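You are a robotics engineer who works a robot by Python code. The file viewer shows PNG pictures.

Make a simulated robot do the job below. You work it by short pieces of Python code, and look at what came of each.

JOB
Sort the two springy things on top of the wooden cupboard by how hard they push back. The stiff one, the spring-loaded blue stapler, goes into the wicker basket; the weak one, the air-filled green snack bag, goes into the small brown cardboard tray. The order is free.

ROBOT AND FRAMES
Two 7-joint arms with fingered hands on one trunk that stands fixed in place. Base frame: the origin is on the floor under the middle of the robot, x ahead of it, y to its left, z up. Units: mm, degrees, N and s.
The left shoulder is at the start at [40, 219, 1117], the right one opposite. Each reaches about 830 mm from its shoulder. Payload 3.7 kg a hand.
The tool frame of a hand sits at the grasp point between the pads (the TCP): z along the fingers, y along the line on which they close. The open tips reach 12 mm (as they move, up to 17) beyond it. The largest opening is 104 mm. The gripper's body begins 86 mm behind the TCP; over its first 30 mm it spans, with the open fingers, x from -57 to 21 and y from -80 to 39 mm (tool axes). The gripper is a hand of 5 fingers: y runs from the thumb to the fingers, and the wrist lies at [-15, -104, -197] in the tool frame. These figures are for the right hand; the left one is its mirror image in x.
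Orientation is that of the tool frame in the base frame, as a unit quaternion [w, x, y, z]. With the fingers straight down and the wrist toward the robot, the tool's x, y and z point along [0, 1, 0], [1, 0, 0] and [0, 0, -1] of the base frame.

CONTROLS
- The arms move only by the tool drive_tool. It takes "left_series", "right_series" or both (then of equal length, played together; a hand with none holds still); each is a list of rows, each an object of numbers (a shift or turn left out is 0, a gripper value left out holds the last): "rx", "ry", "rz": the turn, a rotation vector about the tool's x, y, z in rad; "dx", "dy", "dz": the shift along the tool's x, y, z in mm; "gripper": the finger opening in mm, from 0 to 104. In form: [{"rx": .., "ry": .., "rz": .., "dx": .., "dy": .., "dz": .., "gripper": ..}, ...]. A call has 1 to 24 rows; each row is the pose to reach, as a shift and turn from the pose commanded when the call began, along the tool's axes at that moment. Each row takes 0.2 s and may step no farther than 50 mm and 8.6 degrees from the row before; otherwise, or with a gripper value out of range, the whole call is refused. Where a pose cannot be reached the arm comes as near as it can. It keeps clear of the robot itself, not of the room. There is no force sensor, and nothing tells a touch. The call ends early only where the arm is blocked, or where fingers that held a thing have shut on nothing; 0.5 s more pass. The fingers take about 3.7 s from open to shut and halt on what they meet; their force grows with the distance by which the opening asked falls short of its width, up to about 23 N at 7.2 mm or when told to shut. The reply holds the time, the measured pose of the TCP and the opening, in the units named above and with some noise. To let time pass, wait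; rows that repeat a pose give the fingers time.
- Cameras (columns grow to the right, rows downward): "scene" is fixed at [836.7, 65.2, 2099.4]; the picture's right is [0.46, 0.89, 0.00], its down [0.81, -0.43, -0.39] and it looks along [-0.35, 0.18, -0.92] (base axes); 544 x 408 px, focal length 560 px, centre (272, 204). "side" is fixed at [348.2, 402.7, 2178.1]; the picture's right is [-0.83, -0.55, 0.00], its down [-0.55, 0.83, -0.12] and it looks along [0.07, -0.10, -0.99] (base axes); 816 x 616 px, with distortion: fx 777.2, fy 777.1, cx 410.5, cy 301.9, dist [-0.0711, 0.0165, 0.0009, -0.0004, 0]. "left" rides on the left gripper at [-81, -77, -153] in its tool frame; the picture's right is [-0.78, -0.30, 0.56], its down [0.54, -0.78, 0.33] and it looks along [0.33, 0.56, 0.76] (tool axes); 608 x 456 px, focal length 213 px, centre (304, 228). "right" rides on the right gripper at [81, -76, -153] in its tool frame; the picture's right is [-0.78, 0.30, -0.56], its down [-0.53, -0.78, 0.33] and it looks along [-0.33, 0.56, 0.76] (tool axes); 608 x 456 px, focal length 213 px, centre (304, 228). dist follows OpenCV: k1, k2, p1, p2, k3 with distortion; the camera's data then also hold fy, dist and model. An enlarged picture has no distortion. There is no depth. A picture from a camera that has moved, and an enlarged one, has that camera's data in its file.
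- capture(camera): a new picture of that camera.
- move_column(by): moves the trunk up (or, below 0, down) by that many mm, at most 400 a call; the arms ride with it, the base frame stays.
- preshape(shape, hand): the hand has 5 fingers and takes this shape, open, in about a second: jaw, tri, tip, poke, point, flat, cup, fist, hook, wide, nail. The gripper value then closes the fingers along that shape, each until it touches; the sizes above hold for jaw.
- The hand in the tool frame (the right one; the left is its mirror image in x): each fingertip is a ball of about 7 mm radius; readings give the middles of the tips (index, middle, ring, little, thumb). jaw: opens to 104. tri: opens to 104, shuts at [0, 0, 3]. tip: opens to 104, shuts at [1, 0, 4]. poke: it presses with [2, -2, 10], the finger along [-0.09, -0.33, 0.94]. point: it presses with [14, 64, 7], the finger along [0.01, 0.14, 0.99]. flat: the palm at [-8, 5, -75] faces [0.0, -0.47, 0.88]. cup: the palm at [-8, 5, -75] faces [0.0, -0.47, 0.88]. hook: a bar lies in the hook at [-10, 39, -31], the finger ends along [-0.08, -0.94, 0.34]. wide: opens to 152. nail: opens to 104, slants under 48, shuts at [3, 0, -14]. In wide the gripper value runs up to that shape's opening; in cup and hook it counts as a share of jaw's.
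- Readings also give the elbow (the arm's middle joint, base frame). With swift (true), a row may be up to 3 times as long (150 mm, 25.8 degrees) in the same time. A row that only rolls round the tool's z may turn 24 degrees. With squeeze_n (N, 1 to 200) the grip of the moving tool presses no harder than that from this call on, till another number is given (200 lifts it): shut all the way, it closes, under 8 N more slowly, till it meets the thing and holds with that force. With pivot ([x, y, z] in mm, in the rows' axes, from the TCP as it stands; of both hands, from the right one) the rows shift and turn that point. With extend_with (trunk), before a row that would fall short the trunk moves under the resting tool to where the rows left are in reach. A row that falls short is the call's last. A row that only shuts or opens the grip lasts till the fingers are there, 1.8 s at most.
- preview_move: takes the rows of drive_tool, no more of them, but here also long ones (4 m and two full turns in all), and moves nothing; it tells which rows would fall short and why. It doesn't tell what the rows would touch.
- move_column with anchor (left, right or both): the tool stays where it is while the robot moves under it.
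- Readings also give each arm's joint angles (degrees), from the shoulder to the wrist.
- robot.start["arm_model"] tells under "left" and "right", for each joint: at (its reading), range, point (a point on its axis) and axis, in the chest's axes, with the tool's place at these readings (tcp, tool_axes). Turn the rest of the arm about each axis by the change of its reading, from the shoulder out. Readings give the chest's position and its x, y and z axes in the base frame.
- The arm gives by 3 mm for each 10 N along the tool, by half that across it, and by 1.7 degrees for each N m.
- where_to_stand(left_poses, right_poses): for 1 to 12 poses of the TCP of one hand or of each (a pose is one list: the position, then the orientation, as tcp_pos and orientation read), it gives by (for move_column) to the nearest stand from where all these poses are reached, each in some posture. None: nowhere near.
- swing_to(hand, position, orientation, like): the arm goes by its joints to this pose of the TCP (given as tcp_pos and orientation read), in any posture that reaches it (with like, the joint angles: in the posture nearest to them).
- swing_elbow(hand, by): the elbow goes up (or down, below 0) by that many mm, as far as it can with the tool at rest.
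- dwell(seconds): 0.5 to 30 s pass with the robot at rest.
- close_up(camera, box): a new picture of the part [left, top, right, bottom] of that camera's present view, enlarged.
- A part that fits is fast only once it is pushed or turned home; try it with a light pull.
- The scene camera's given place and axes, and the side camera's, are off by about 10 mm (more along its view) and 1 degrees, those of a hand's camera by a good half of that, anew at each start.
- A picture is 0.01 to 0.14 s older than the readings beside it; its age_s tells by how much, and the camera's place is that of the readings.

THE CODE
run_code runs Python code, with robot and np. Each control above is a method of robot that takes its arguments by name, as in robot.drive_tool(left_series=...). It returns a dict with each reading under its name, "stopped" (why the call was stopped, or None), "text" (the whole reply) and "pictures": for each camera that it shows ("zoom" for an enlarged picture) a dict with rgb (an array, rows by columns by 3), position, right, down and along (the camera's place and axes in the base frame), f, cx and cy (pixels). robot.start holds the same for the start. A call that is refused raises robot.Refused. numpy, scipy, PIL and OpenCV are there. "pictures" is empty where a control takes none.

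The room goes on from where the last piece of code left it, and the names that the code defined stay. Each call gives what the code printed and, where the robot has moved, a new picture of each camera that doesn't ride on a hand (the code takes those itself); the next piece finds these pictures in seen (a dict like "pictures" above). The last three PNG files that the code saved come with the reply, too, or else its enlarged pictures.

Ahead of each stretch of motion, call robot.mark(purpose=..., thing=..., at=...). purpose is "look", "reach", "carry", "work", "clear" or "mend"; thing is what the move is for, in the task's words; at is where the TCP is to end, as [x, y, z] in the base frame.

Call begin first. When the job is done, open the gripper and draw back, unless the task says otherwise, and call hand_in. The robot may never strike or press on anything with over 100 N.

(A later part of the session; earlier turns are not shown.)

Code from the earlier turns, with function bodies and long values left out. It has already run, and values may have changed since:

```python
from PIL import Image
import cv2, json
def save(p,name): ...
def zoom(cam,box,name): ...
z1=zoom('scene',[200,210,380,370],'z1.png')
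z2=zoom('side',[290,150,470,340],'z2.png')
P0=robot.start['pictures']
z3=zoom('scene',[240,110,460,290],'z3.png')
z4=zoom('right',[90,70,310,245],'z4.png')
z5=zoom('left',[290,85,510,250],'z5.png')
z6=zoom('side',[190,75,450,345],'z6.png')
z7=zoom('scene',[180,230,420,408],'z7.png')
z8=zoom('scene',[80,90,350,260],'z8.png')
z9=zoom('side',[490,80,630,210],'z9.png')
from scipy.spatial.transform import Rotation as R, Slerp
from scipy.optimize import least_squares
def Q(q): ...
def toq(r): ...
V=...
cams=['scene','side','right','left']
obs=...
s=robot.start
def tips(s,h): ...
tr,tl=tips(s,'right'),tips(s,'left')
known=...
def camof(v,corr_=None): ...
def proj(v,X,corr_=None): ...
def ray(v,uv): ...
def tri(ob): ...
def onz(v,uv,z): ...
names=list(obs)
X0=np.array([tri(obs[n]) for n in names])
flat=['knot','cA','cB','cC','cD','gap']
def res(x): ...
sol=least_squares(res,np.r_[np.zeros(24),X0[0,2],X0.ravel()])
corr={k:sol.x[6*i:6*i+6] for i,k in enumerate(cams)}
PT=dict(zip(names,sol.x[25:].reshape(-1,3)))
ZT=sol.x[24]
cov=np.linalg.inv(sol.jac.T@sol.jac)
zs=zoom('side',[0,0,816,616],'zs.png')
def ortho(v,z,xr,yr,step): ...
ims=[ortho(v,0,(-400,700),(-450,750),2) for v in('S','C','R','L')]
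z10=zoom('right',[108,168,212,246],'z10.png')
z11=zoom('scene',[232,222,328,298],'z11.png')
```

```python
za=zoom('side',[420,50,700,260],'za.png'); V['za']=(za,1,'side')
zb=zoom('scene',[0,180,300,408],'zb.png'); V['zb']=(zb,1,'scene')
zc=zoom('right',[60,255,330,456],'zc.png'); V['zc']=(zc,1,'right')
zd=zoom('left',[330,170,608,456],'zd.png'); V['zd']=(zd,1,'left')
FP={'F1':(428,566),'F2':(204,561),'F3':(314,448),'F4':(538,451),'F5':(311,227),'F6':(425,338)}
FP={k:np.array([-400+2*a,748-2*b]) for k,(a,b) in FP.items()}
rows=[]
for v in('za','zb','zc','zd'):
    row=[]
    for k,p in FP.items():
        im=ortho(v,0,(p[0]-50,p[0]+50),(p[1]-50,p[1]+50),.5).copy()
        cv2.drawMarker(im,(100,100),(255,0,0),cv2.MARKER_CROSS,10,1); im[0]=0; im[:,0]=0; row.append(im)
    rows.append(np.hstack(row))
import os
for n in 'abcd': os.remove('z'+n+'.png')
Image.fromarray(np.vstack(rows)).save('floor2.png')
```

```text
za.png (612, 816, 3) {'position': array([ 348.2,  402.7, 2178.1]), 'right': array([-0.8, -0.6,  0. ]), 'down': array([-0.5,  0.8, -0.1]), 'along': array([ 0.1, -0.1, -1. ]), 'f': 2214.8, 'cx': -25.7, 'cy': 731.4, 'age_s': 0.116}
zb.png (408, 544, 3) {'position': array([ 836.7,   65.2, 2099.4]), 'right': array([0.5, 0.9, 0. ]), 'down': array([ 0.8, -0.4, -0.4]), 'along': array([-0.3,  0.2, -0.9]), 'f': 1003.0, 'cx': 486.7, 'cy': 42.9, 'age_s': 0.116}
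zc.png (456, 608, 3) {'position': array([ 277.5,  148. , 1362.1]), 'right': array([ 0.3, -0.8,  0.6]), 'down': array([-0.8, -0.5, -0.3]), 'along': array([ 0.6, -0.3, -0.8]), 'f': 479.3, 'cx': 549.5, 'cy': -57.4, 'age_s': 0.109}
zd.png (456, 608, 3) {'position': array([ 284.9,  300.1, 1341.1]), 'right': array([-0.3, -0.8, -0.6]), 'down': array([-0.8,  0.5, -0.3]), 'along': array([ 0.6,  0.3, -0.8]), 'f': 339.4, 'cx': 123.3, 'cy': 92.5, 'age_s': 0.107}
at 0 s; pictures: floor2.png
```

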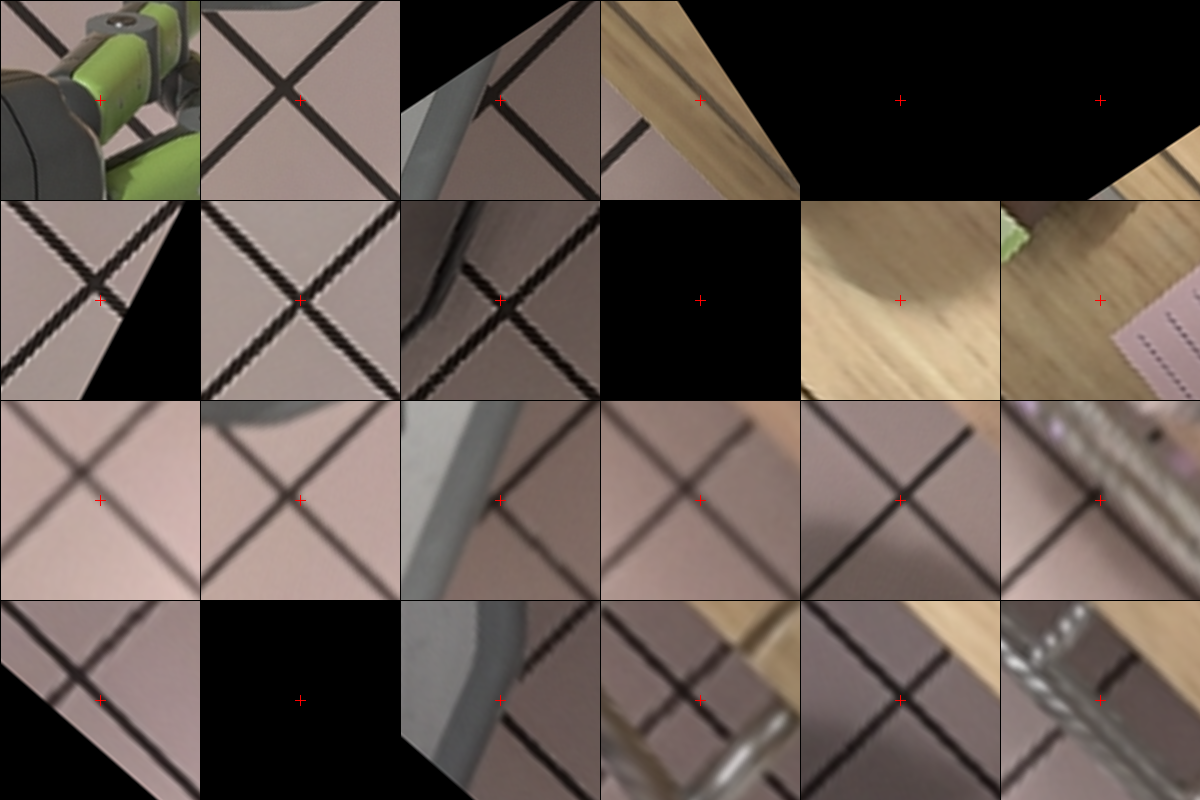

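```python
fo={'F1':dict(zb=(95,85),zc=(83,73),zd=(79,75)),'F2':dict(za=(85,88),zb=(101,101),zc=(89,95)),'F3':dict(za=(92,99),zb=(107,109),zc=(97,102),zd=(95,105)),
    'F4':dict(zc=(87,88),zd=(83,91)),'F5':dict(zc=(103,96),zd=(101,97))}
for k,d in fo.items():
    obs[k]={v:tuple(proj(v,[FP[k][0]+(a-100)/2,FP[k][1]-(b-100)/2,0])) for v,(a,b) in d.items()}
names=list(obs); X0=np.array([tri(obs[n]) for n in names]); flat.append('corner')
def res(x):
    c={k:x[6*i:6*i+6] for i,k in enumerate(cams)}; X=x[25:].reshape(-1,3); r=[]
    for k in cams:
        sg=np.array([7,7,14,.7,.7,.7])*(1 if k in('scene','side') else .55); r+=list(c[k]/sg)
    for n,Xi in zip(names,X):
        for v,uv in obs[n].items(): r+=list((proj(v,Xi,c)-uv)/(0.7 if n in fo else 1.5))
        if n in flat: r.append((Xi[2]-x[24])/.6)
        if n in fo: r.append(Xi[2]/.5)
    for Xi,v,uv in known: r+=list((proj(v,Xi,c)-uv)/6)
    return np.array(r)
sol=least_squares(res,np.r_[np.zeros(24),X0[0,2],X0.ravel()])
corr={k:sol.x[6*i:6*i+6] for i,k in enumerate(cams)}; PT=dict(zip(names,sol.x[25:].reshape(-1,3))); ZT=sol.x[24]
print(corr,ZT,sol.cost)
cov=np.linalg.inv(sol.jac.T@sol.jac); print(np.sqrt(np.diag(cov))[24:28])
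e=PT['corner']-PT['gap']; ang=np.degrees(np.arctan2(e[1],e[0]))-90; print('ang',ang)
RC=R.from_euler('z',ang,degrees=True)   # cupboard frame: u depth, v toward basket
toC=lambda X:RC.inv().apply(X); toB=lambda X:RC.apply(X)
for n in names: print(n,PT[n],toC(PT[n]),[float(np.round(np.linalg.norm(proj(v,PT[n])-uv),1)) for v,uv in obs[n].items()])
def orthoC(v,z,xr,yr,step,grid=50):
    xs=np.arange(*xr,step); ys=np.arange(*yr,step)[::-1]
    G=np.stack(list(np.meshgrid(xs,ys))+[np.full((len(ys),len(xs)),z)],-1)
    G=toB(G.reshape(-1,3)).reshape(G.shape)
    uv=(proj(v,G)/V[v][1]-0.5).astype(np.float32)
    im=cv2.remap(np.asarray(V[v][0]['rgb']),uv[...,0],uv[...,1],cv2.INTER_CUBIC).copy()
    for x in range(int(np.ceil(xr[0]/grid))*grid,xr[1],grid):
        cv2.putText(im,str(x),(int((x-xr[0])/step),12),0,.4,(0,255,255),1)
        for y in range(int(np.ceil(yr[0]/grid))*grid,yr[1],grid):
            cv2.drawMarker(im,(int((x-xr[0])/step),int((ys[0]-y)/step)),(0,255,255),cv2.MARKER_CROSS,6,1)
            cv2.putText(im,str(y),(0,int((ys[0]-y)/step)),0,.4,(0,255,255),1)
    return im
print('base edge near',[toC(onz('z10',p,ZT+1)) for p in[(200,625),(600,580),(980,532)]])
print('base edge far',[toC(onz('z11',p,ZT+1)) for p in[(697,190),(530,740),(440,755)]])
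print('rear top',toC(tri(dict(z11=(440,703),z10=(1020,390),z2=(404,292),z5=(712,596)))))
print('front',toC(tri(dict(z11=(630,103),z10=(192,382)))),toC(tri(dict(z11=(587,93),z10=(203,440)))))
Image.fromarray(np.hstack([orthoC(v,ZT+40,(440,660),(-350,0),.6,20) for v in('z2','z1','z4','z5')])).save('o.png')
```

```text
{'scene': array([ 5.6,  5.7, 18. ,  0.1, -0.1,  0.1]), 'side': array([ 1.5,  2.8,  9.6, -0.3, -0.2, -0.1]), 'right': array([-0.5, -4.8, -1.9, -0.1,  0.2,  0. ]), 'left': array([ 2.1,  2.3, 10.4,  0.1,  0. ,  0.2])} 801.9142891264244 31.273705224262685
[2.4 2.2 1.8 2.5]
ang 47.39190951218859
knot [679.  197.9 802.2] [ 605.3 -365.8  802.2] [1.5, 2.7, 1.2, 1.4]
cA [658.3 108.7 802. ] [ 525.6 -410.9  802. ] [0.6, 1.0, 0.8, 0.6]
cB [599.6  61.4 802. ] [ 451.1 -399.8  802. ] [0.3, 0.4, 1.2, 0.5]
cC [678.8 -36.3 801.8] [ 432.8 -524.2  801.8] [0.4, 0.7, 0.7, 0.5]
cD [737.7  11.1 801.8] [ 507.6 -535.4  801.8] [0.8, 0.4, 0.7]
T1 [552.7 385.7 864.6] [ 658.1 -145.7  864.6] [0.9, 3.0, 0.6, 1.8]
T2 [623.8 312.6 866. ] [ 652.4 -247.5  866. ] [2.5, 0.8, 0.7, 1.0]
T3 [742.6 431.9 864.4] [ 820.6 -254.2  864.4] [0.9, 1.6, 1.0, 0.5]
T4 [670.3 503.1 865.1] [ 824.  -152.8  865.1] [1.5, 2.7, 1.3, 1.1]
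B1 [491.4 161.8 816. ] [ 451.7 -252.1  816. ] [0.8, 0.8, 0.6, 0.7]
B2 [569.6  83.9 820. ] [ 447.4 -362.5  820. ] [0.4, 0.8, 0.3, 0.4]
B3 [663.4 177.2 816.7] [ 579.5 -368.3  816.7] [1.1, 1.5, 1.3, 0.9]
B4 [584.5 255.7 822.1] [ 583.9 -257.1  822.1] [1.5, 0.8, 1.1, 0.7]
Bc [582.  184.4 835.9] [ 529.7 -303.5  835.9] [0.3, 0.4, 1.5, 1.1]
r1 [634.9 284.2 813.5] [ 639.  -274.9  813.5] [0.3, 2.5, 1.5, 2.6]
r2 [706.2 214.5 814. ] [ 635.9 -374.6  814. ] [0.2, 0.5, 0.6, 0.7]
gap [464.2 141.8 801.7] [ 418.6 -245.7  801.7] [1.1, 0.9, 0.9]
corner [173.1 409.5 801.9] [418.6 149.8 801.9] [0.3, 0.4]
F1 [ 448.5 -373.4   -0. ] [  28.8 -582.9   -0. ] [0.3, 0.3, 0.3]
F2 [   3.4 -372.1   -0. ] [-271.5 -254.4   -0. ] [0.3, 0.2, 0.5]
F3 [ 226.8 -151.     0. ] [  42.4 -269.1    0. ] [0.3, 0.3, 0.4, 0.4]
F4 [ 670.6 -150.4    0. ] [ 343.3 -595.3    0. ] [0.3, 0.2]
F5 [224.5 294.9   0. ] [369.1  34.4   0. ] [0.1, 0.1]
base edge near [array([ 516.5, -114. ,  802.9]), array([ 513.2, -176.3,  802.9]), array([ 510.7, -246.5,  802.9])]
base edge far [array([ 551.8, -115.8,  802.9]), array([ 547.5, -247.6,  802.9]), array([ 529.6, -255.8,  802.9])]
rear top [ 528.3 -253.8  837.8]
front [ 536.5 -121.2  863.1] [ 526.8 -120.5  860.8]
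at 0 s; pictures: o.png
```

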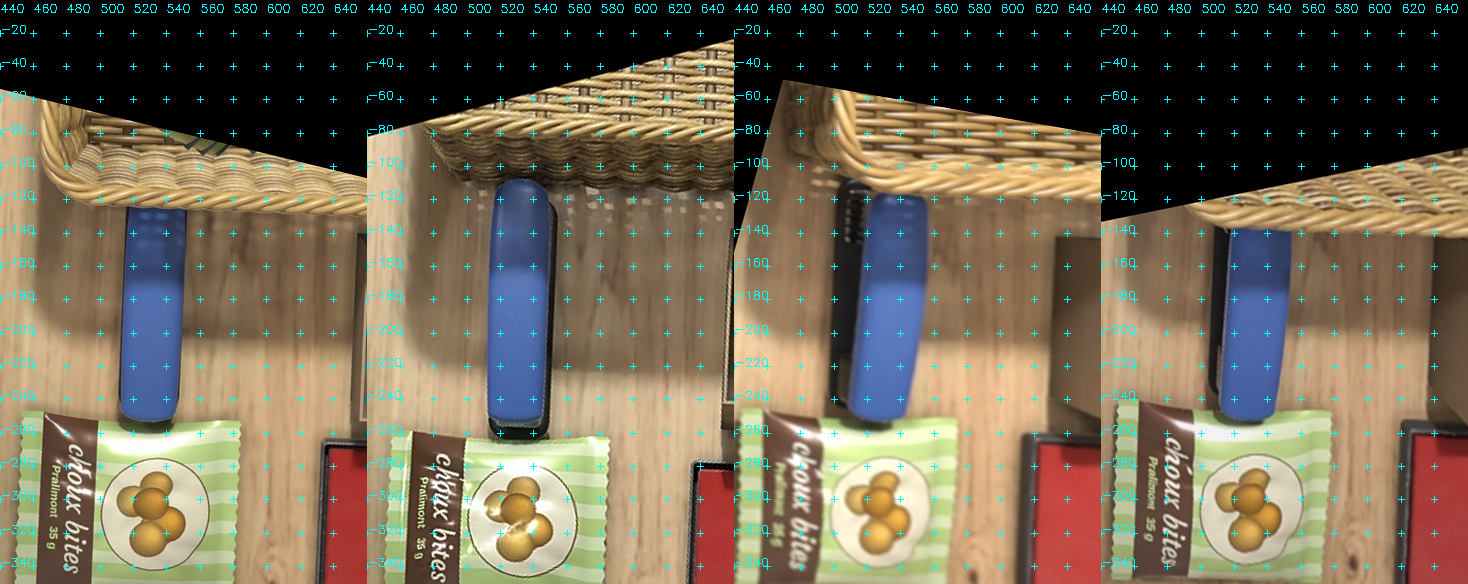

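```python
def zoomat(cam,X,half,name,sc=1,base=None,keep=True):
    p=base or P0[cam]; M=np.array([p['right'],p['down'],p['along']]).T; d=corr[cam]
    o=p['position']+M@d[:3]; M=M@R.from_rotvec(np.radians(d[3:])).as_matrix()
    y=(np.array(X)-o)@M; u=p['cx']+p['f']*y[0]/y[2]; v=p['cy']+p['f']*y[1]/y[2]; h=p['f']*half/y[2]
    H,W=p['rgb'].shape[:2]
    box=[int(max(0,u-h*4/3)),int(max(0,v-h)),int(min(W,u+h*4/3)),int(min(H,v+h))]
    z=robot.close_up(camera=cam,box=box)['pictures']['zoom']; V[name]=(z,sc,cam)
    im=Image.fromarray(z['rgb']); im=im.resize((im.width*sc,im.height*sc),Image.LANCZOS)
    if keep: im.save(name+'.png')
    return im
bc=toB([515.6,-310,819])
zoomat('scene',bc,85,'b1',2); zoomat('right',bc,75,'b2',2); zoomat('left',bc,75,'b3',2)
```

```text
at 0 s; pictures: b1.png, b2.png, b3.png
```

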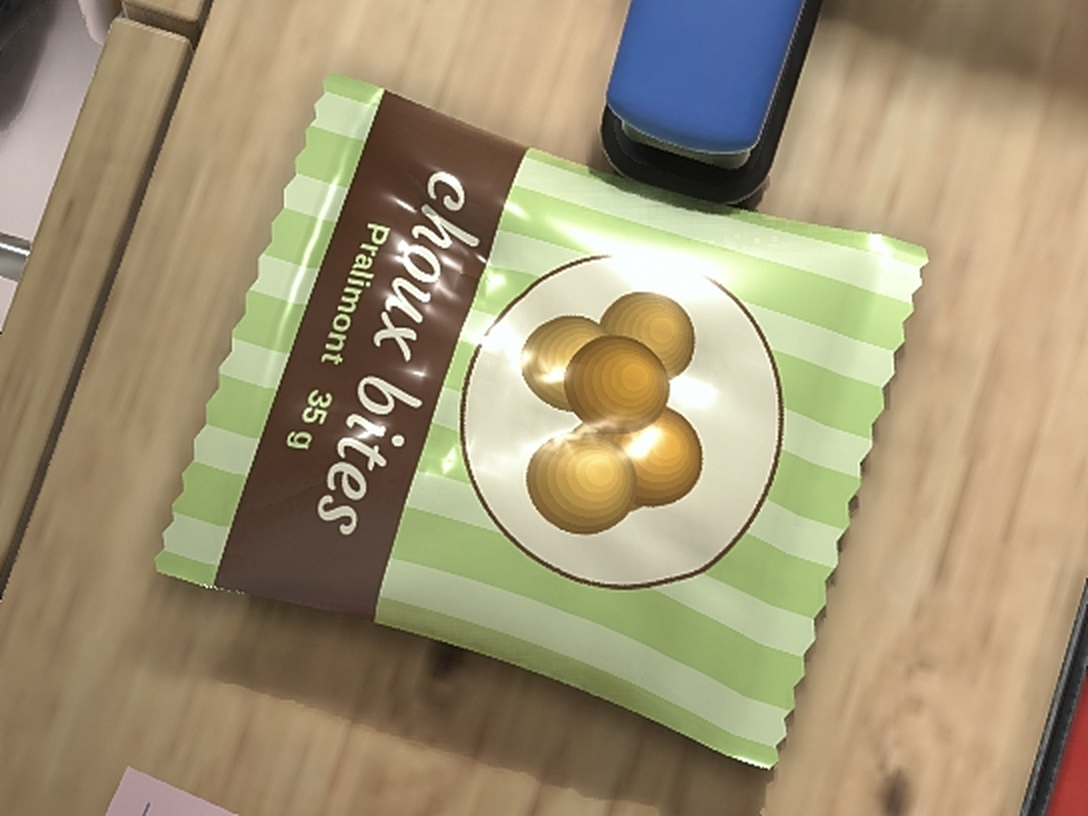

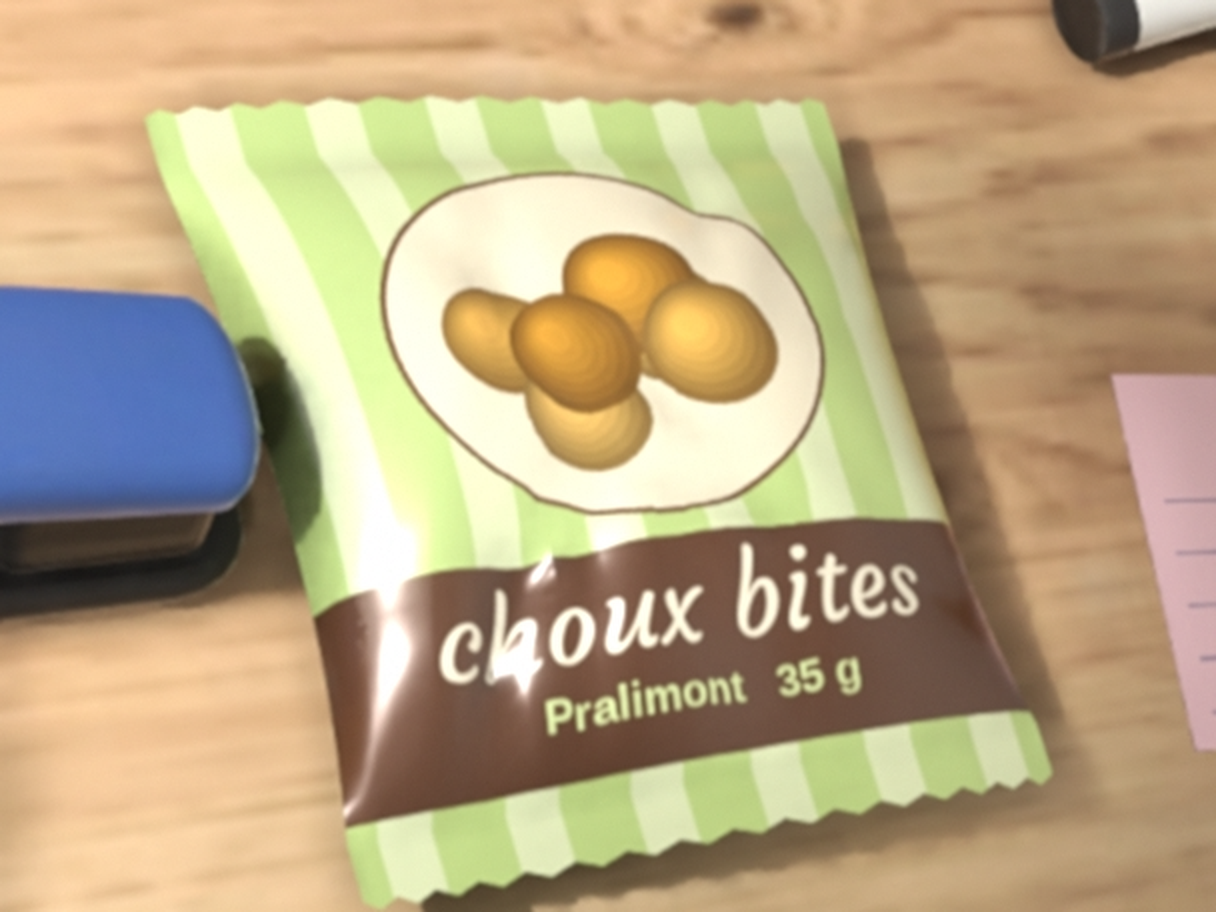

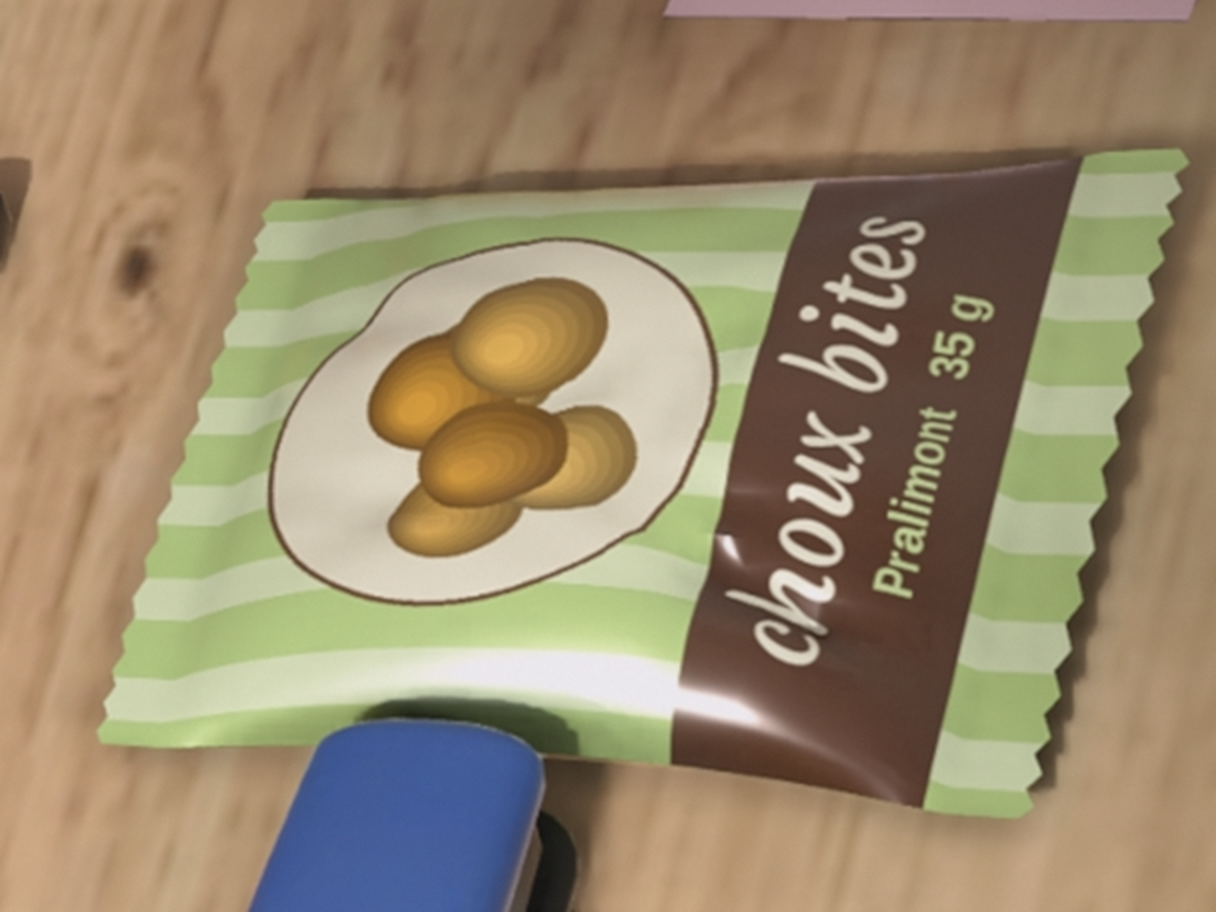

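```python
tc=toB([739,-200,850])
zoomat('scene',tc,100,'t1',2); zoomat('side',tc,90,'t2',1)
zoomat('left',toB([640,20,900]),190,'k3',1,keep=False); zoomat('side',toB([640,20,900]),190,'k2',1,keep=False); zoomat('right',toB([640,-20,900]),190,'k4',1,keep=False)
Image.fromarray(np.vstack([np.hstack([orthoC(v,930,(420,880),(-170,200),.8,50) for v in vs]) for vs in(('z3','k2'),('k3','k4'))])).save('o.png')
```

```text
at 0 s; pictures: t1.png, t2.png, o.png
```

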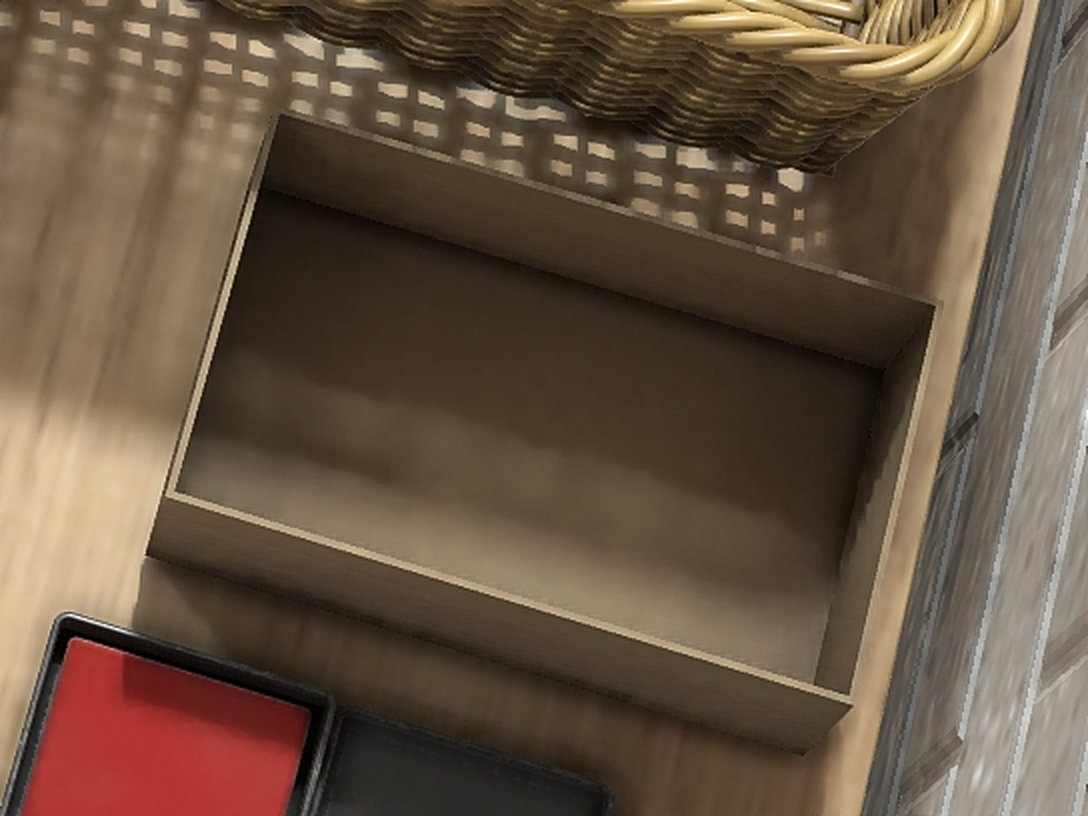

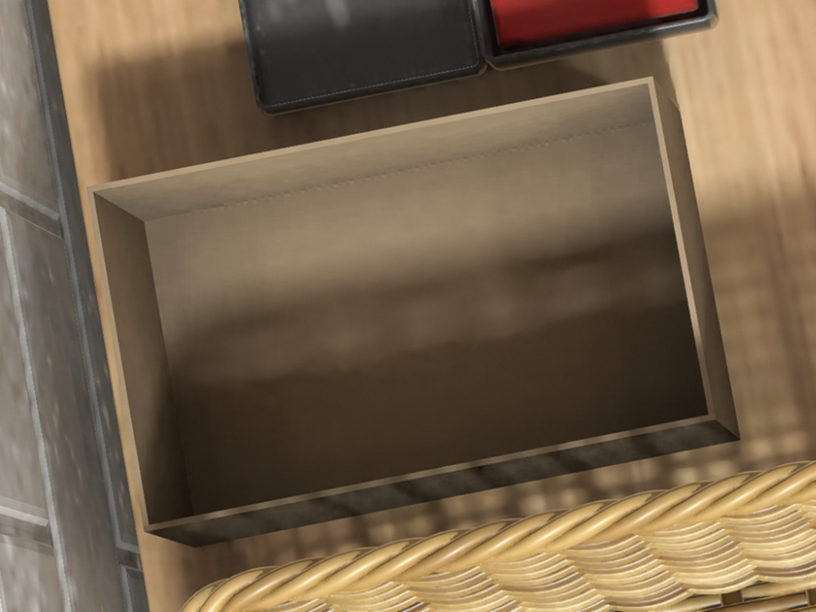

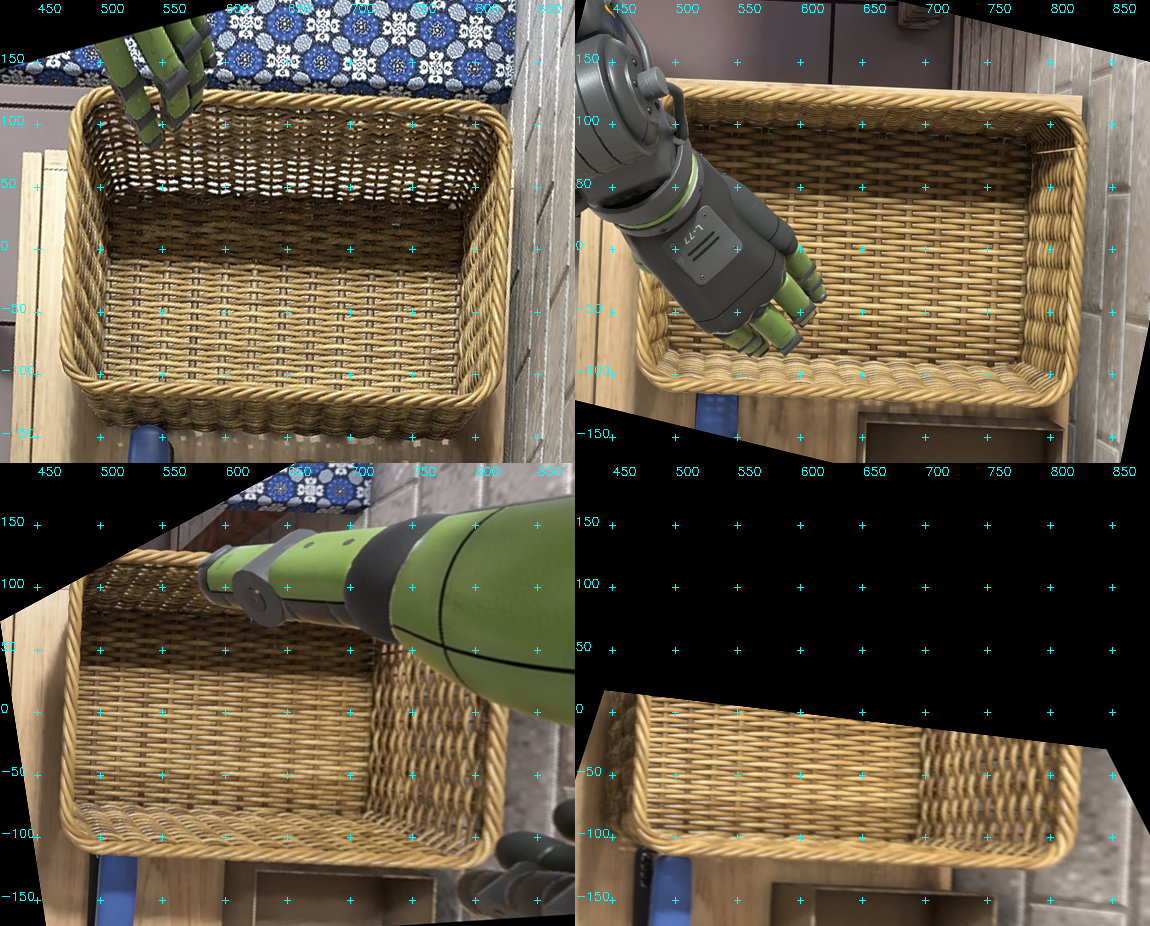

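```python
for n,o in {'T1i':dict(t1=(280,117),t2=(708,413)),'T2i':dict(t1=(175,490),t2=(648,84)),'T3i':dict(t1=(848,696),t2=(93,192)),'T4i':dict(t1=(934,307),t2=(149,524)),
 'T4floor':dict(t1=(884,369)),'T3floor':dict(t2=(145,221)),'T2bot':dict(t1=(146,553),t2=(680,109),z4=(484,490)),'T1bot':dict(t2=(740,438),z4=(220,487)),'T3bot':dict(t1=(804,754)),
 'bandS':dict(b1=(527,149),b2=(313,617),b3=(670,763),z2=(455,281)),'bandC':dict(b1=(376,622),b2=(947,521),b3=(815,182),z2=(420,100)),
 'band0S':dict(b1=(385,89),b2=(345,827),b3=(923,806)),'band0C':dict(b1=(215,587),b2=(1030,711),b3=(1083,157)),
 'ch1':dict(b1=(633,378),b2=(565,345),b3=(480,462)),'ch2':dict(b1=(599,476),b2=(702,330),b3=(508,345)),'ch3':dict(b1=(657,329),b2=(482,320),b3=(440,522)),'idot':dict(b1=(401,444),b2=(797,551),b3=(811,314)),'P':dict(b1=(372,226),b2=(551,735),b3=(913,592))}.items():
    if len(o)>1: print(n,toC(tri(o)))
    else: v=list(o)[0]; print(n,toC(onz(v,o[v],ZT+(2 if 'floor' in n else 0))))
print('side edges',[toC(onz('z2',p,819)) for p in[(408,284),(372,109)]],[toC(onz('b1',p,819)) for p in[(640,186),(480,650)]])
print('cupboard back',toC(onz('t1',(862,815),ZT)),toC(onz('t2',(47,0),ZT)))
AM=robot.start['arm_model']
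def fk(h,q,full=False):
    m=AM[h]; Rr=np.eye(3); t=np.zeros(3); pts=[]
    for i in range(7):
        a=np.array(m['axis'][i]); a=a/np.linalg.norm(a); p=np.array(m['point'][i]); pts.append(Rr@p+t)
        Ri=R.from_rotvec(a*np.radians(q[i]-m['at'][i])).as_matrix()
        t=t+Rr@(p-Ri@p); Rr=Rr@Ri
    out=(Rr@np.array(m['tcp'])+t, R.from_matrix(Rr@np.array(m['tool_axes']).T))
    return out+(np.array(pts),) if full else out
for e in(2,5,10,15,20,30,40):
    q=list(AM['left']['at']); q[3]=e; p,r=fk('left',q); w=p+r.apply([15,-104,-197]); print(e,np.linalg.norm(w-np.array([39.5,216.8,1.1])))
```

```text
T1i [ 659.4 -147.1  864.3]
T2i [ 655.  -246.   864.8]
T3i [ 820.4 -253.3  864.4]
T4i [ 824.5 -153.8  865.1]
T4floor [ 824.7 -152.5  803.9]
T3floor [ 820.5 -253.3  803.9]
T2bot [ 652.9 -248.1  805.4]
T1bot [ 657.8 -144.7  803.7]
T3bot [ 822.4 -254.2  801.9]
bandS [ 498.  -257.2  819. ]
bandC [ 494.5 -360.6  821.3]
band0S [ 464.4 -252.2  817.3]
band0C [ 459.8 -363.   819.7]
ch1 [ 531.8 -302.5  834.1]
ch2 [ 530.9 -324.   835.3]
ch3 [ 535.3 -290.9  836.2]
idot [ 490.  -327.5  834.3]
P [ 470.3 -283.4  825.4]
side edges [array([ 524.2, -261.4,  819. ]), array([ 520.8, -362.3,  819. ])] [array([ 522.2, -259.1,  819. ]), array([ 515.9, -361.1,  819. ])]
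cupboard back [ 838.9 -265.4  801.9] [ 836.1 -328.4  801.9]
2 610.8754028687005
5 611.4300417872491
10 611.4246236155052
15 610.2571366347383
20 607.9298136597142
30 599.815675074685
40 587.1442667249146
at 0 s; pictures: none, as the robot has not moved
```

```python
def onplane(v,uv,n,c):
    o,d=ray(v,uv); n=np.array(n); return o+d*(c-o@n)/(d@n)
U=toB([1,0,0]);Vv=toB([0,1,0])
print('cap lower edge',[toC(onplane('z10',p,U,u)) for p,u in[((250,510),517),((500,500),515.5),((700,485),514),((960,474),512)]])
print('cap top far',[toC(onplane('z10',p,U,u)) for p,u in[((250,322),543),((500,307),541.5),((700,306),540),((960,318),538)]])
print('anvil',toC(onplane('z10',(300,573),U,522)))
s=robot.start; Rr=Q(s['right_orientation']); pr=np.array(s['right_tcp_pos'])
for n,p,x in[('midPIP',(209,238),-2),('midDIP',(190,268),-3),('idxPIP',(231,338),19),('idxDIP',(196,345),16),('thIP',(539,533),10)]:
    print(n,Rr.inv().apply(onplane('z9',p,Rr.apply([1,0,0]),pr@Rr.apply([1,0,0])+x)-pr))
# basket floor height by plane sweep
best=[]
for z in range(798,826,1):
    a=[cv2.cvtColor(orthoC(v,z,(640,740),(-50,50),1,1000),cv2.COLOR_RGB2GRAY)[15:,:].astype(float) for v in('z3','k2','k3')]
    a=[x-cv2.GaussianBlur(x,(0,0),6) for x in a]
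    best.append((z,round(np.corrcoef(a[0].ravel(),a[1].ravel())[0,1],2),round(np.corrcoef(a[2].ravel(),a[1].ravel())[0,1],2)))
print([(z,float(a),float(b)) for z,a,b in best])
RD=R.from_matrix(np.array([[0,1,0],[1,0,0],[0,0,-1]]).T)
def Rz(a): return R.from_euler('z',a,degrees=True)
Rs=Rz(ang-2.3)*RD
def Rbag(tilt,lean): return Rz(ang-2.3-90)*RD*R.from_euler('x',tilt,degrees=True)*R.from_euler('y',lean,degrees=True)
print(toC(Rbag(25,10).apply([15,-104,-197])))
def ik(h,p,r,q0,chest=None):
    chest=np.array(chest if chest is not None else robot.start['chest position']); rg=np.array(AM[h]['range'])
    def f(q):
        a,b=fk(h,q); return np.r_[a+chest-p,np.degrees((b*r.inv()).as_rotvec())*4,(q-q0)*.01]
    so=least_squares(f,np.clip(q0,rg[:,0]+.1,rg[:,1]-.1),bounds=(rg[:,0],rg[:,1])); return so.x,np.linalg.norm(so.fun[:6]),fk(h,so.x,True)[2][3]+chest
poses=[(toB([531.3,-190,838]),Rs),(toB([531,-200,1010]),Rs),(toB([640,0,846]),Rs),(toB([508,-310,816]),Rbag(0,10)),(toB([722,-180,878]),Rbag(20,10))]
q=np.array(s['left_joint angles'])
for p,r in poses:
    q,e,el=ik('left',p,r,q); print(p,q,round(e,1),el,robot.where_to_stand(left_poses=[list(map(float,p))+toq(r)])['text'])
```

```text
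cap lower edge [array([ 517. , -123.9,  852.3]), array([ 515.5, -159.6,  845.4]), array([ 514. , -191.4,  843.2]), array([ 512. , -238.3,  834.8])]
cap top far [array([ 543. , -130.4,  870.8]), array([ 541.5, -165.5,  870.7]), array([ 540. , -196.5,  866.4]), array([ 538. , -243. ,  853.5])]
anvil [ 522.  -130.2  807.6]
midPIP [ -2.   64.1 -42.7]
midDIP [ -3.   66.2 -12.9]
idxPIP [ 19.   44.2 -46.3]
idxDIP [ 16.   52.7 -17.9]
thIP [ 10.  -52.1 -21.7]
[(798, 0.31, 0.78), (799, 0.3, 0.8), (800, 0.14, 0.82), (801, -0.13, 0.84), (802, -0.39, 0.86), (803, -0.55, 0.88), (804, -0.56, 0.89), (805, -0.43, 0.91), (806, -0.21, 0.92), (807, 0.07, 0.93), (808, 0.34, 0.93), (809, 0.57, 0.92), (810, 0.69, 0.9), (811, 0.64, 0.88), (812, 0.43, 0.85), (813, 0.15, 0.83), (814, -0.09, 0.8), (815, -0.25, 0.78), (816, -0.31, 0.75), (817, -0.28, 0.72), (818, -0.17, 0.69), (819, 0.02, 0.66), (820, 0.23, 0.63), (821, 0.33, 0.59), (822, 0.26, 0.55), (823, 0.04, 0.52), (824, -0.25, 0.48), (825, -0.48, 0.44)]
[-19.   11.9 222.1]
[499.5 262.4 838. ] [-64.2 145.7  38.3 109.6  62.8 -67.3 127.3] 0.0 [ 289.   388.1 1221. ] by: 0.0
[ 506.7  255.4 1010. ] [-45.6 142.3  48.1 107.4  83.1 -79.3 106.6] 0.0 [ 234.8  401.9 1290.6] by: 0.0
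[433.3 471.  846. ] [-50.5 100.6  31.1 113.3  48.4 -64.9  92. ] 0.0 [ 103.6  529.7 1148.6] by: 0.0
[572.1 164.  816. ] [-66.  147.   34.   96.2  70.2 -11.7  34.3] 23.4 [ 295.2  383.1 1213.6] by: 0.0
[621.3 409.5 878. ] [-66.  147.   22.3  54.7 152.8 -45.3 -59.3] 15.7 [ 294.2  386.1 1211.1] by: None
at 0 s; pictures: scene, side
```

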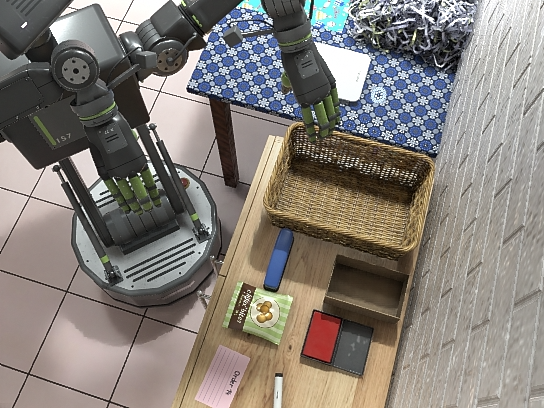

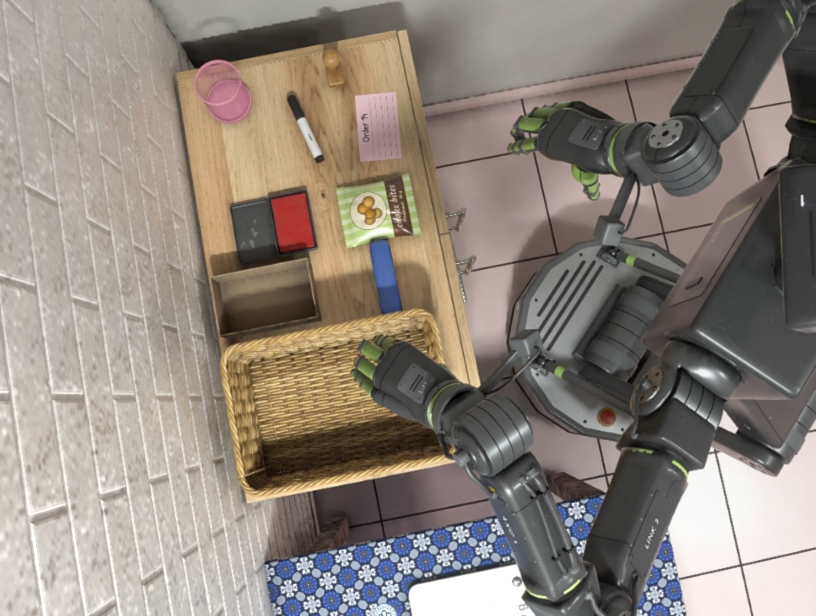

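```python
def wts(pl,h='left'): 
    return robot.where_to_stand(**{h+'_poses':[list(map(float,p))+toq(r) for p,r in pl]})['text']
sh=np.array([39.9,219.9,1117.6])
def row(p0,r0,p,r,g=None):
    d=r0.inv().apply(np.array(p)-p0); rv=(r0.inv()*r).as_rotvec()
    o=dict(dx=d[0],dy=d[1],dz=d[2],rx=rv[0],ry=rv[1],rz=rv[2]); 
    if g is not None:o['gripper']=g
    return {k:float(v) for k,v in o.items()}
pl0=np.array(s['left_tcp_pos']); rl0=Q(s['left_orientation'])
for tilt in(10,20,30):
  for lean in(5,10,15,20,25):
    p=toB([722,-180,878]); r=Rbag(tilt,lean); w=p+r.apply([15,-104,-197])
    q,e,el=ik('left',p,r,np.array([60,50,-40,50,100,-60,0.]))
    print(tilt,lean,round(np.linalg.norm(w-sh)),wts([(p,r)]),q,round(e,1),el)
p=toB([722,-180,878]); r=Rbag(20,10)
print(robot.preview_move(left_series=[row(pl0,rl0,p,r)])['text'])
print(robot.preview_move(left_series=[row(pl0,rl0,p,r) for p,r in poses])['text'])
```

```text
10 5 582 by: None [ 74.7  41.9 -56.5  43.1  83.  -76.  -51.7] 0.0 [ 281.2  419.5 1063.7]
10 10 566 by: 0.0 [ 72.4  45.2 -56.8  51.9  80.5 -72.5 -48.6] 0.0 [ 267.4  433.5 1057.3]
10 15 550 by: 0.0 [ 70.3  48.  -57.2  59.2  77.4 -69.  -45.9] 0.0 [ 255.3  444.4 1052.7]
10 20 535 by: 0.0 [ 68.5  50.3 -57.7  65.6  73.8 -65.7 -43.5] 0.0 [ 244.5  453.3 1049.2]
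10 25 520 by: 0.0 [ 66.8  52.3 -58.1  71.1  69.5 -62.5 -41. ] 0.0 [ 234.6  460.7 1046.2]
20 5 597 by: None [ 80.5  34.8 -62.8  32.8  78.1 -80.8 -52.5] 0.0 [ 308.2  386.5 1082.3]
20 10 581 by: None [ 78.   39.1 -63.2  43.9  75.8 -78.2 -48.5] 0.0 [ 293.5  406.4 1073.5]
20 15 565 by: 0.0 [ 76.1  42.3 -63.5  52.4  73.  -75.5 -45.7] 0.0 [ 281.3  420.5 1067.5]
20 20 550 by: 0.0 [ 74.3  45.  -63.8  59.5  69.7 -72.9 -43.4] 0.0 [ 270.5  431.6 1062.7]
20 25 535 by: 0.0 [ 72.7  47.2 -64.   65.7  65.9 -70.4 -41.4] 0.0 [ 260.7  440.7 1058.5]
30 5 614 by: None [ 86.9  20.7 -68.2   7.7  73.1 -82.5 -61.5] 1.7 [ 343.1  314.6 1109.1]
30 10 598 by: None [ 82.8  30.7 -69.2  31.3  72.  -82.5 -51.5] 0.0 [ 320.9  365.7 1089.5]
30 15 583 by: None [ 80.7  35.2 -69.6  42.7  69.7 -80.8 -47.6] 0.0 [ 307.4  387.7 1081.5]
30 20 568 by: 0.0 [ 79.1  38.6 -69.9  51.3  66.8 -78.8 -45. ] 0.0 [ 296.2  403.1 1075.7]
30 25 552 by: 0.0 [ 77.6  41.3 -70.1  58.5  63.5 -76.9 -43. ] 0.0 [ 286.2  415.2 1070.7]
left hand would fall short: row 1 (row 1: joint 1, 2 at its end (1 is at the shoulder); short by 19.0 mm and 2.0 degrees; another posture of the arm reaches the last pose; with extend_with the robot looks for a place from which the rows are in reach)
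left fingertips at the last pose, as now bent (base frame): [[655.0, 367.0, 854.0], [668.0, 377.0, 856.0], [681.0, 386.0, 862.0], [693.0, 391.0, 883.0], [581.0, 448.0, 897.0]]
left hand would fall short: row 4, 5 (row 4: joint 1, 2 at its end (1 is at the shoulder); short by 31.0 mm and 8.0 degrees; another posture of the arm reaches the last pose; with extend_with the robot looks for a place from which the rows are in reach)
left fingertips at the last pose, as now bent (base frame): [[655.0, 367.0, 854.0], [668.0, 377.0, 856.0], [681.0, 386.0, 862.0], [693.0, 391.0, 883.0], [581.0, 448.0, 897.0]]
at 0 s; pictures: scene, side
```

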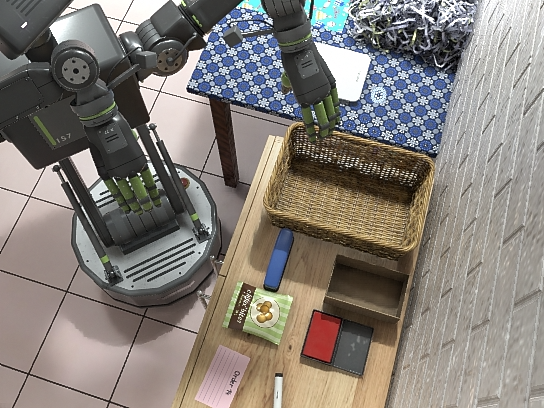

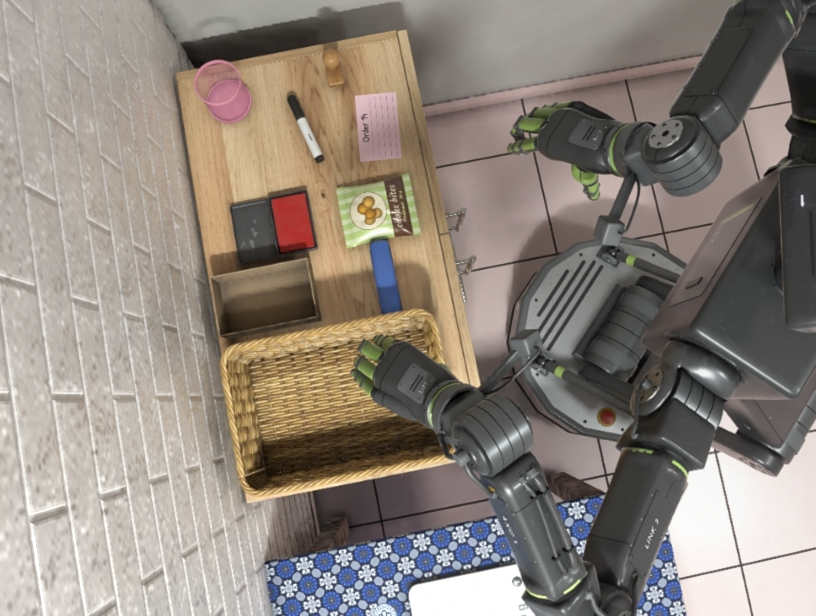

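```python
chest=np.array(s['chest position'])
def ikz(p,r,ez,q0,h='left'):
    rg=np.array(AM[h]['range'])
    def f(q):
        a,b,pts=fk(h,q,True); return np.r_[a+chest-p,np.degrees((b*r.inv()).as_rotvec())*4,(pts[3][2]+chest[2]-ez)*.1]
    so=least_squares(f,q0,bounds=(rg[:,0],rg[:,1])); return so.x,np.linalg.norm(so.fun[:6]),fk(h,so.x,True)[2][3]+chest
q0=np.array(s['left_joint angles'])
for zpre in(1000,1050):
  ppre=toB([531,-196,zpre])
  for ez in(1050,1100,1150,1200,1250,1300):
    q,e,el=ikz(ppre,Rs,ez,np.array([80,50,-60,100,100,-80,40.]))
    path=np.array([fk('left',q0+(q-q0)*t)[0]+chest for t in np.linspace(0,1,11)])
    d=(ppre-pl0)/np.linalg.norm(ppre-pl0); dev=np.linalg.norm(np.cross(path-pl0,d),axis=1)
    print(zpre,ez,q,round(e,1),el,'dev',dev.max().round(),path[5],path[8])
for p,r in poses:
    for ez in(1050,1120,1190):
        print(p,*ikz(p,r,ez,np.array([80,50,-60,100,100,-80,40.])))
```

```text
1000 1050 [  84.8   45.7  -68.2  108.8   53.3 -115.    92.9] 1.1 [ 274.6  433.8 1104.4] dev 119.0 [ 407.7  407.4 1019. ] [468.1 318.8 981.4]
1000 1100 [  85.3   45.6  -68.7  108.7   53.6 -115.    93.2] 0.1 [ 274.9  433.6 1106.2] dev 118.0 [ 407.7  406.7 1018.9] [468.  317.9 981.6]
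1000 1150 [  97.5   47.6  -84.5  108.7   61.5 -107.2   98.5] 0.0 [ 266.2  440.6 1150. ] dev 107.0 [ 412.5  388.7 1019.5] [469.7 298.8 983.4]
1000 1200 [ 111.9   47.  -102.8  108.7   69.2  -97.7  103. ] 0.0 [ 255.6  438.3 1200. ] dev 93.0 [ 421.4  362.  1019. ] [472.7 270.  984.1]
1000 1250 [ 125.2   43.2 -120.4  108.7   76.4  -87.3  106.2] 0.0 [ 244.1  424.2 1250. ] dev 79.0 [ 432.6  326.  1018.2] [474.6 233.1 982.5]
1000 1300 [ 136.6   36.2 -136.7  108.7   83.9  -75.4  108.3] 0.0 [ 231.7  395.7 1300. ] dev 74.0 [ 443.5  277.7 1018. ] [472.4 187.6 976.5]
1050 1050 [  96.2   45.4  -73.6  105.6   61.  -115.    92.3] 1.7 [ 274.1  432.3 1149.4] dev 114.0 [ 409.8  398.5 1039.8] [ 471.   309.3 1019.5]
1050 1100 [  96.6   45.4  -74.   105.5   61.3 -115.    92.5] 0.9 [ 274.2  432.  1150.9] dev 114.0 [ 409.8  397.8 1039.8] [ 470.9  308.5 1019.7]
1050 1150 [  97.    45.3  -74.5  105.4   61.5 -115.    92.7] 0.0 [ 274.3  431.6 1152.4] dev 114.0 [ 409.8  397.2 1039.7] [ 470.8  307.7 1019.9]
1050 1200 [ 110.7   46.4  -92.5  105.4   70.2 -105.6   97.2] 0.0 [ 258.3  435.5 1200. ] dev 102.0 [ 416.9  374.1 1040.5] [ 473.   283.2 1021.7]
1050 1250 [ 125.    44.3 -111.3  105.4   78.4  -94.9  100.2] 0.0 [ 240.7  427.6 1250. ] dev 86.0 [ 427.3  341.9 1040.4] [ 475.6  249.4 1021.7]
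1050 1300 [ 137.7   38.7 -129.   105.4   86.5  -83.2  101.8] 0.0 [ 222.1  405.6 1300. ] dev 74.0 [ 438.5  298.1 1040.5] [ 475.6  206.9 1017.8]
[499.5 262.4 838. ] [ 71.7  48.5 -82.5 109.6  40.8 -97.8 103.8] 1.856654164903238e-13 [ 254.6  444.3 1050. ]
[499.5 262.4 838. ] [  92.    47.1 -108.4  109.6   50.6  -87.2  114.1] 2.1956491645278912e-13 [ 269.7  439.5 1120. ]
[499.5 262.4 838. ] [ 109.5   39.7 -132.1  109.6   59.1  -74.3  123.3] 1.5594472758336093e-12 [ 283.4  410.8 1190. ]
[ 506.7  255.4 1010. ] [  87.2   45.   -69.3  107.5   54.7 -115.    92.8] 1.208710103915436 [ 277.5  430.9 1113.5]
[ 506.7  255.4 1010. ] [  88.9   45.2  -71.5  107.4   55.9 -114.3   93.7] 4.232240706045559e-13 [ 276.9  431.6 1120. ]
[ 506.7  255.4 1010. ] [ 108.6   46.6  -97.   107.4   67.9 -101.2  101. ] 5.116261489125847e-13 [ 260.9  436.5 1190. ]
[433.3 471.  846. ] [ 17.9  77.3 -24.  113.4  41.  -79.6  76.6] 3.3898793605520803e-12 [  81.1  527.7 1050. ]
[433.3 471.  846. ] [ 101.2   83.4 -116.7  113.4   46.6  -69.4   87.5] 4.870922909421946e-13 [  94.8  533.  1120. ]
[433.3 471.  846. ] [ 127.8   79.7 -147.   113.3   48.3  -65.3   91.7] 0.5115309668543956 [ 103.6  529.9 1146.6]
[572.1 164.  816. ] [ 73.3  43.7 -85.   91.   64.9 -47.2   4.9] 6.321188813284499e-13 [ 273.4  424.7 1050. ]
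[572.1 164.  816. ] [  92.2   41.5 -112.9   91.    72.3  -33.    13.5] 6.036106059240195e-13 [ 289.9  416.1 1120. ]
[572.1 164.  816. ] [ 108.2   31.9 -139.7   91.    78.6  -16.3   23.8] 4.447802355965016e-13 [ 306.8  376.5 1190. ]
[621.3 409.5 878. ] [ 72.1  35.7 -44.4  43.9  61.2 -84.  -50.9] 4.100093002530689e-13 [ 297.2  393.7 1050. ]
[621.3 409.5 878. ] [ 91.1  40.8 -98.2  43.9 102.  -67.2 -48.3] 6.271859364411522e-13 [ 293.   412.1 1120. ]
[621.3 409.5 878. ] [ 106.7   32.8 -147.    44.   146.1  -53.9  -58.6] 0.1383549625845085 [ 305.8  382.3 1180.3]
at 0 s; pictures: none, as the robot has not moved
```

```python
ppre=toB([531,-194,1005])
qpre,e,el=ikz(ppre,Rs,1200,np.array([80,50,-60,100,100,-80,40.]))
hp=np.array([[x,y,z] for x in(-24,58) for y in(-68,74) for z in(11,-129)]+[[-81,-77,-128]])
lo=[]
for t in np.linspace(0,1,21):
    p,r=fk('left',q0+(qpre-q0)*t); X=p+chest+r.apply(hp); lo.append(X[:,2].min())
print(qpre,min(lo))
assert min(lo)>950
robot.mark(purpose='reach',thing='blue stapler',at=list(map(float,toB([531.3,-190,845]))))
last=robot.swing_to(hand='left',position=list(map(float,ppre)),orientation=toq(Rs),like=list(map(float,qpre)))
print(last['text'])
c1=robot.capture(camera='left')['pictures']['left']; V['c1']=(c1,2,'left')
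Image.fromarray(c1['rgb']).resize((1216,912),Image.LANCZOS).save('c1.png')
zoomat('left',toB([531,-190,835]),100,'c1z',2,base=c1)
```

```text
[ 111.9   47.3 -101.9  108.8   69.4  -98.5  102.4] 941.9776883698992
Traceback (most recent call last):
  File "code15", line 9, in <module>
    assert min(lo)>950
           ^^^^^^^^^^^
AssertionError
at 0 s; pictures: none, as the robot has not moved
```

```python
ppre=toB([531,-192,1040])
qpre,e,el=ikz(ppre,Rs,1215,np.array([80,50,-60,100,100,-80,40.]))
lo=[]
for t in np.linspace(0,1,21):
    p,r=fk('left',q0+(qpre-q0)*t); X=p+chest+r.apply(hp); lo.append(X[:,2].min())
print(qpre,min(lo))
assert min(lo)>960
robot.mark(purpose='reach',thing='blue stapler',at=list(map(float,toB([531.3,-190,845]))))
last=robot.swing_to(hand='left',position=list(map(float,ppre)),orientation=toq(Rs),like=list(map(float,qpre)))
print(last['text'])
c1=robot.capture(camera='left')['pictures']['left']; V['c1']=(c1,2,'left')
Image.fromarray(c1['rgb']).resize((1216,912),Image.LANCZOS).save('c1.png')
zoomat('left',toB([531,-230,835]),130,'c1z',2,base=c1)
```

```text
[ 115.7   46.9 -100.4  106.9   72.7 -100.9   99.5] 964.0414525472921
clock: 4.5
left_tcp_pos: [499.4, 260.2, 1040.4]
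left_orientation: [0.001, 0.38, 0.925, 0.0]
left_opening: 103.8
left_shape: jaw
left_fingertips: [[-6.3, 57.9, 3.2], [10.2, 58.6, 3.9], [28.1, 59.3, -0.4], [42.8, 57.7, -18.9], [-0.1, -58.9, 2.2]]
left_joint angles: [113.1, 47.2, -96.6, 107.4, 71.2, -103.4, 99.2]
left_elbow: [252.8, 438.8, 1208.4]
right_tcp_pos: [354.5, 66.6, 1207.1]
right_orientation: [-0.001, 0.707, 0.707, -0.001]
right_opening: 103.7
right_shape: jaw
right_fingertips: [[6.2, 58.0, 3.1], [-10.8, 58.8, 4.5], [-27.0, 59.3, -0.4], [-43.2, 57.1, -19.5], [0.3, -58.9, 3.1]]
right_joint angles: [140.4, 7.4, -85.8, 93.8, -76.3, 94.9, -92.5]
right_elbow: [239.2, -238.9, 1360.0]
trunk travel left (down, up): [-355.0, 117.0]
chest position: [1.8, 2.4, 1118.6]
chest axes: [[1.0, 0.0, -0.0016], [0.0, 1.0, -0.0014], [0.0016, 0.0014, 1.0]]
at 4 s; pictures: scene, side, c1.png, c1z.png
```

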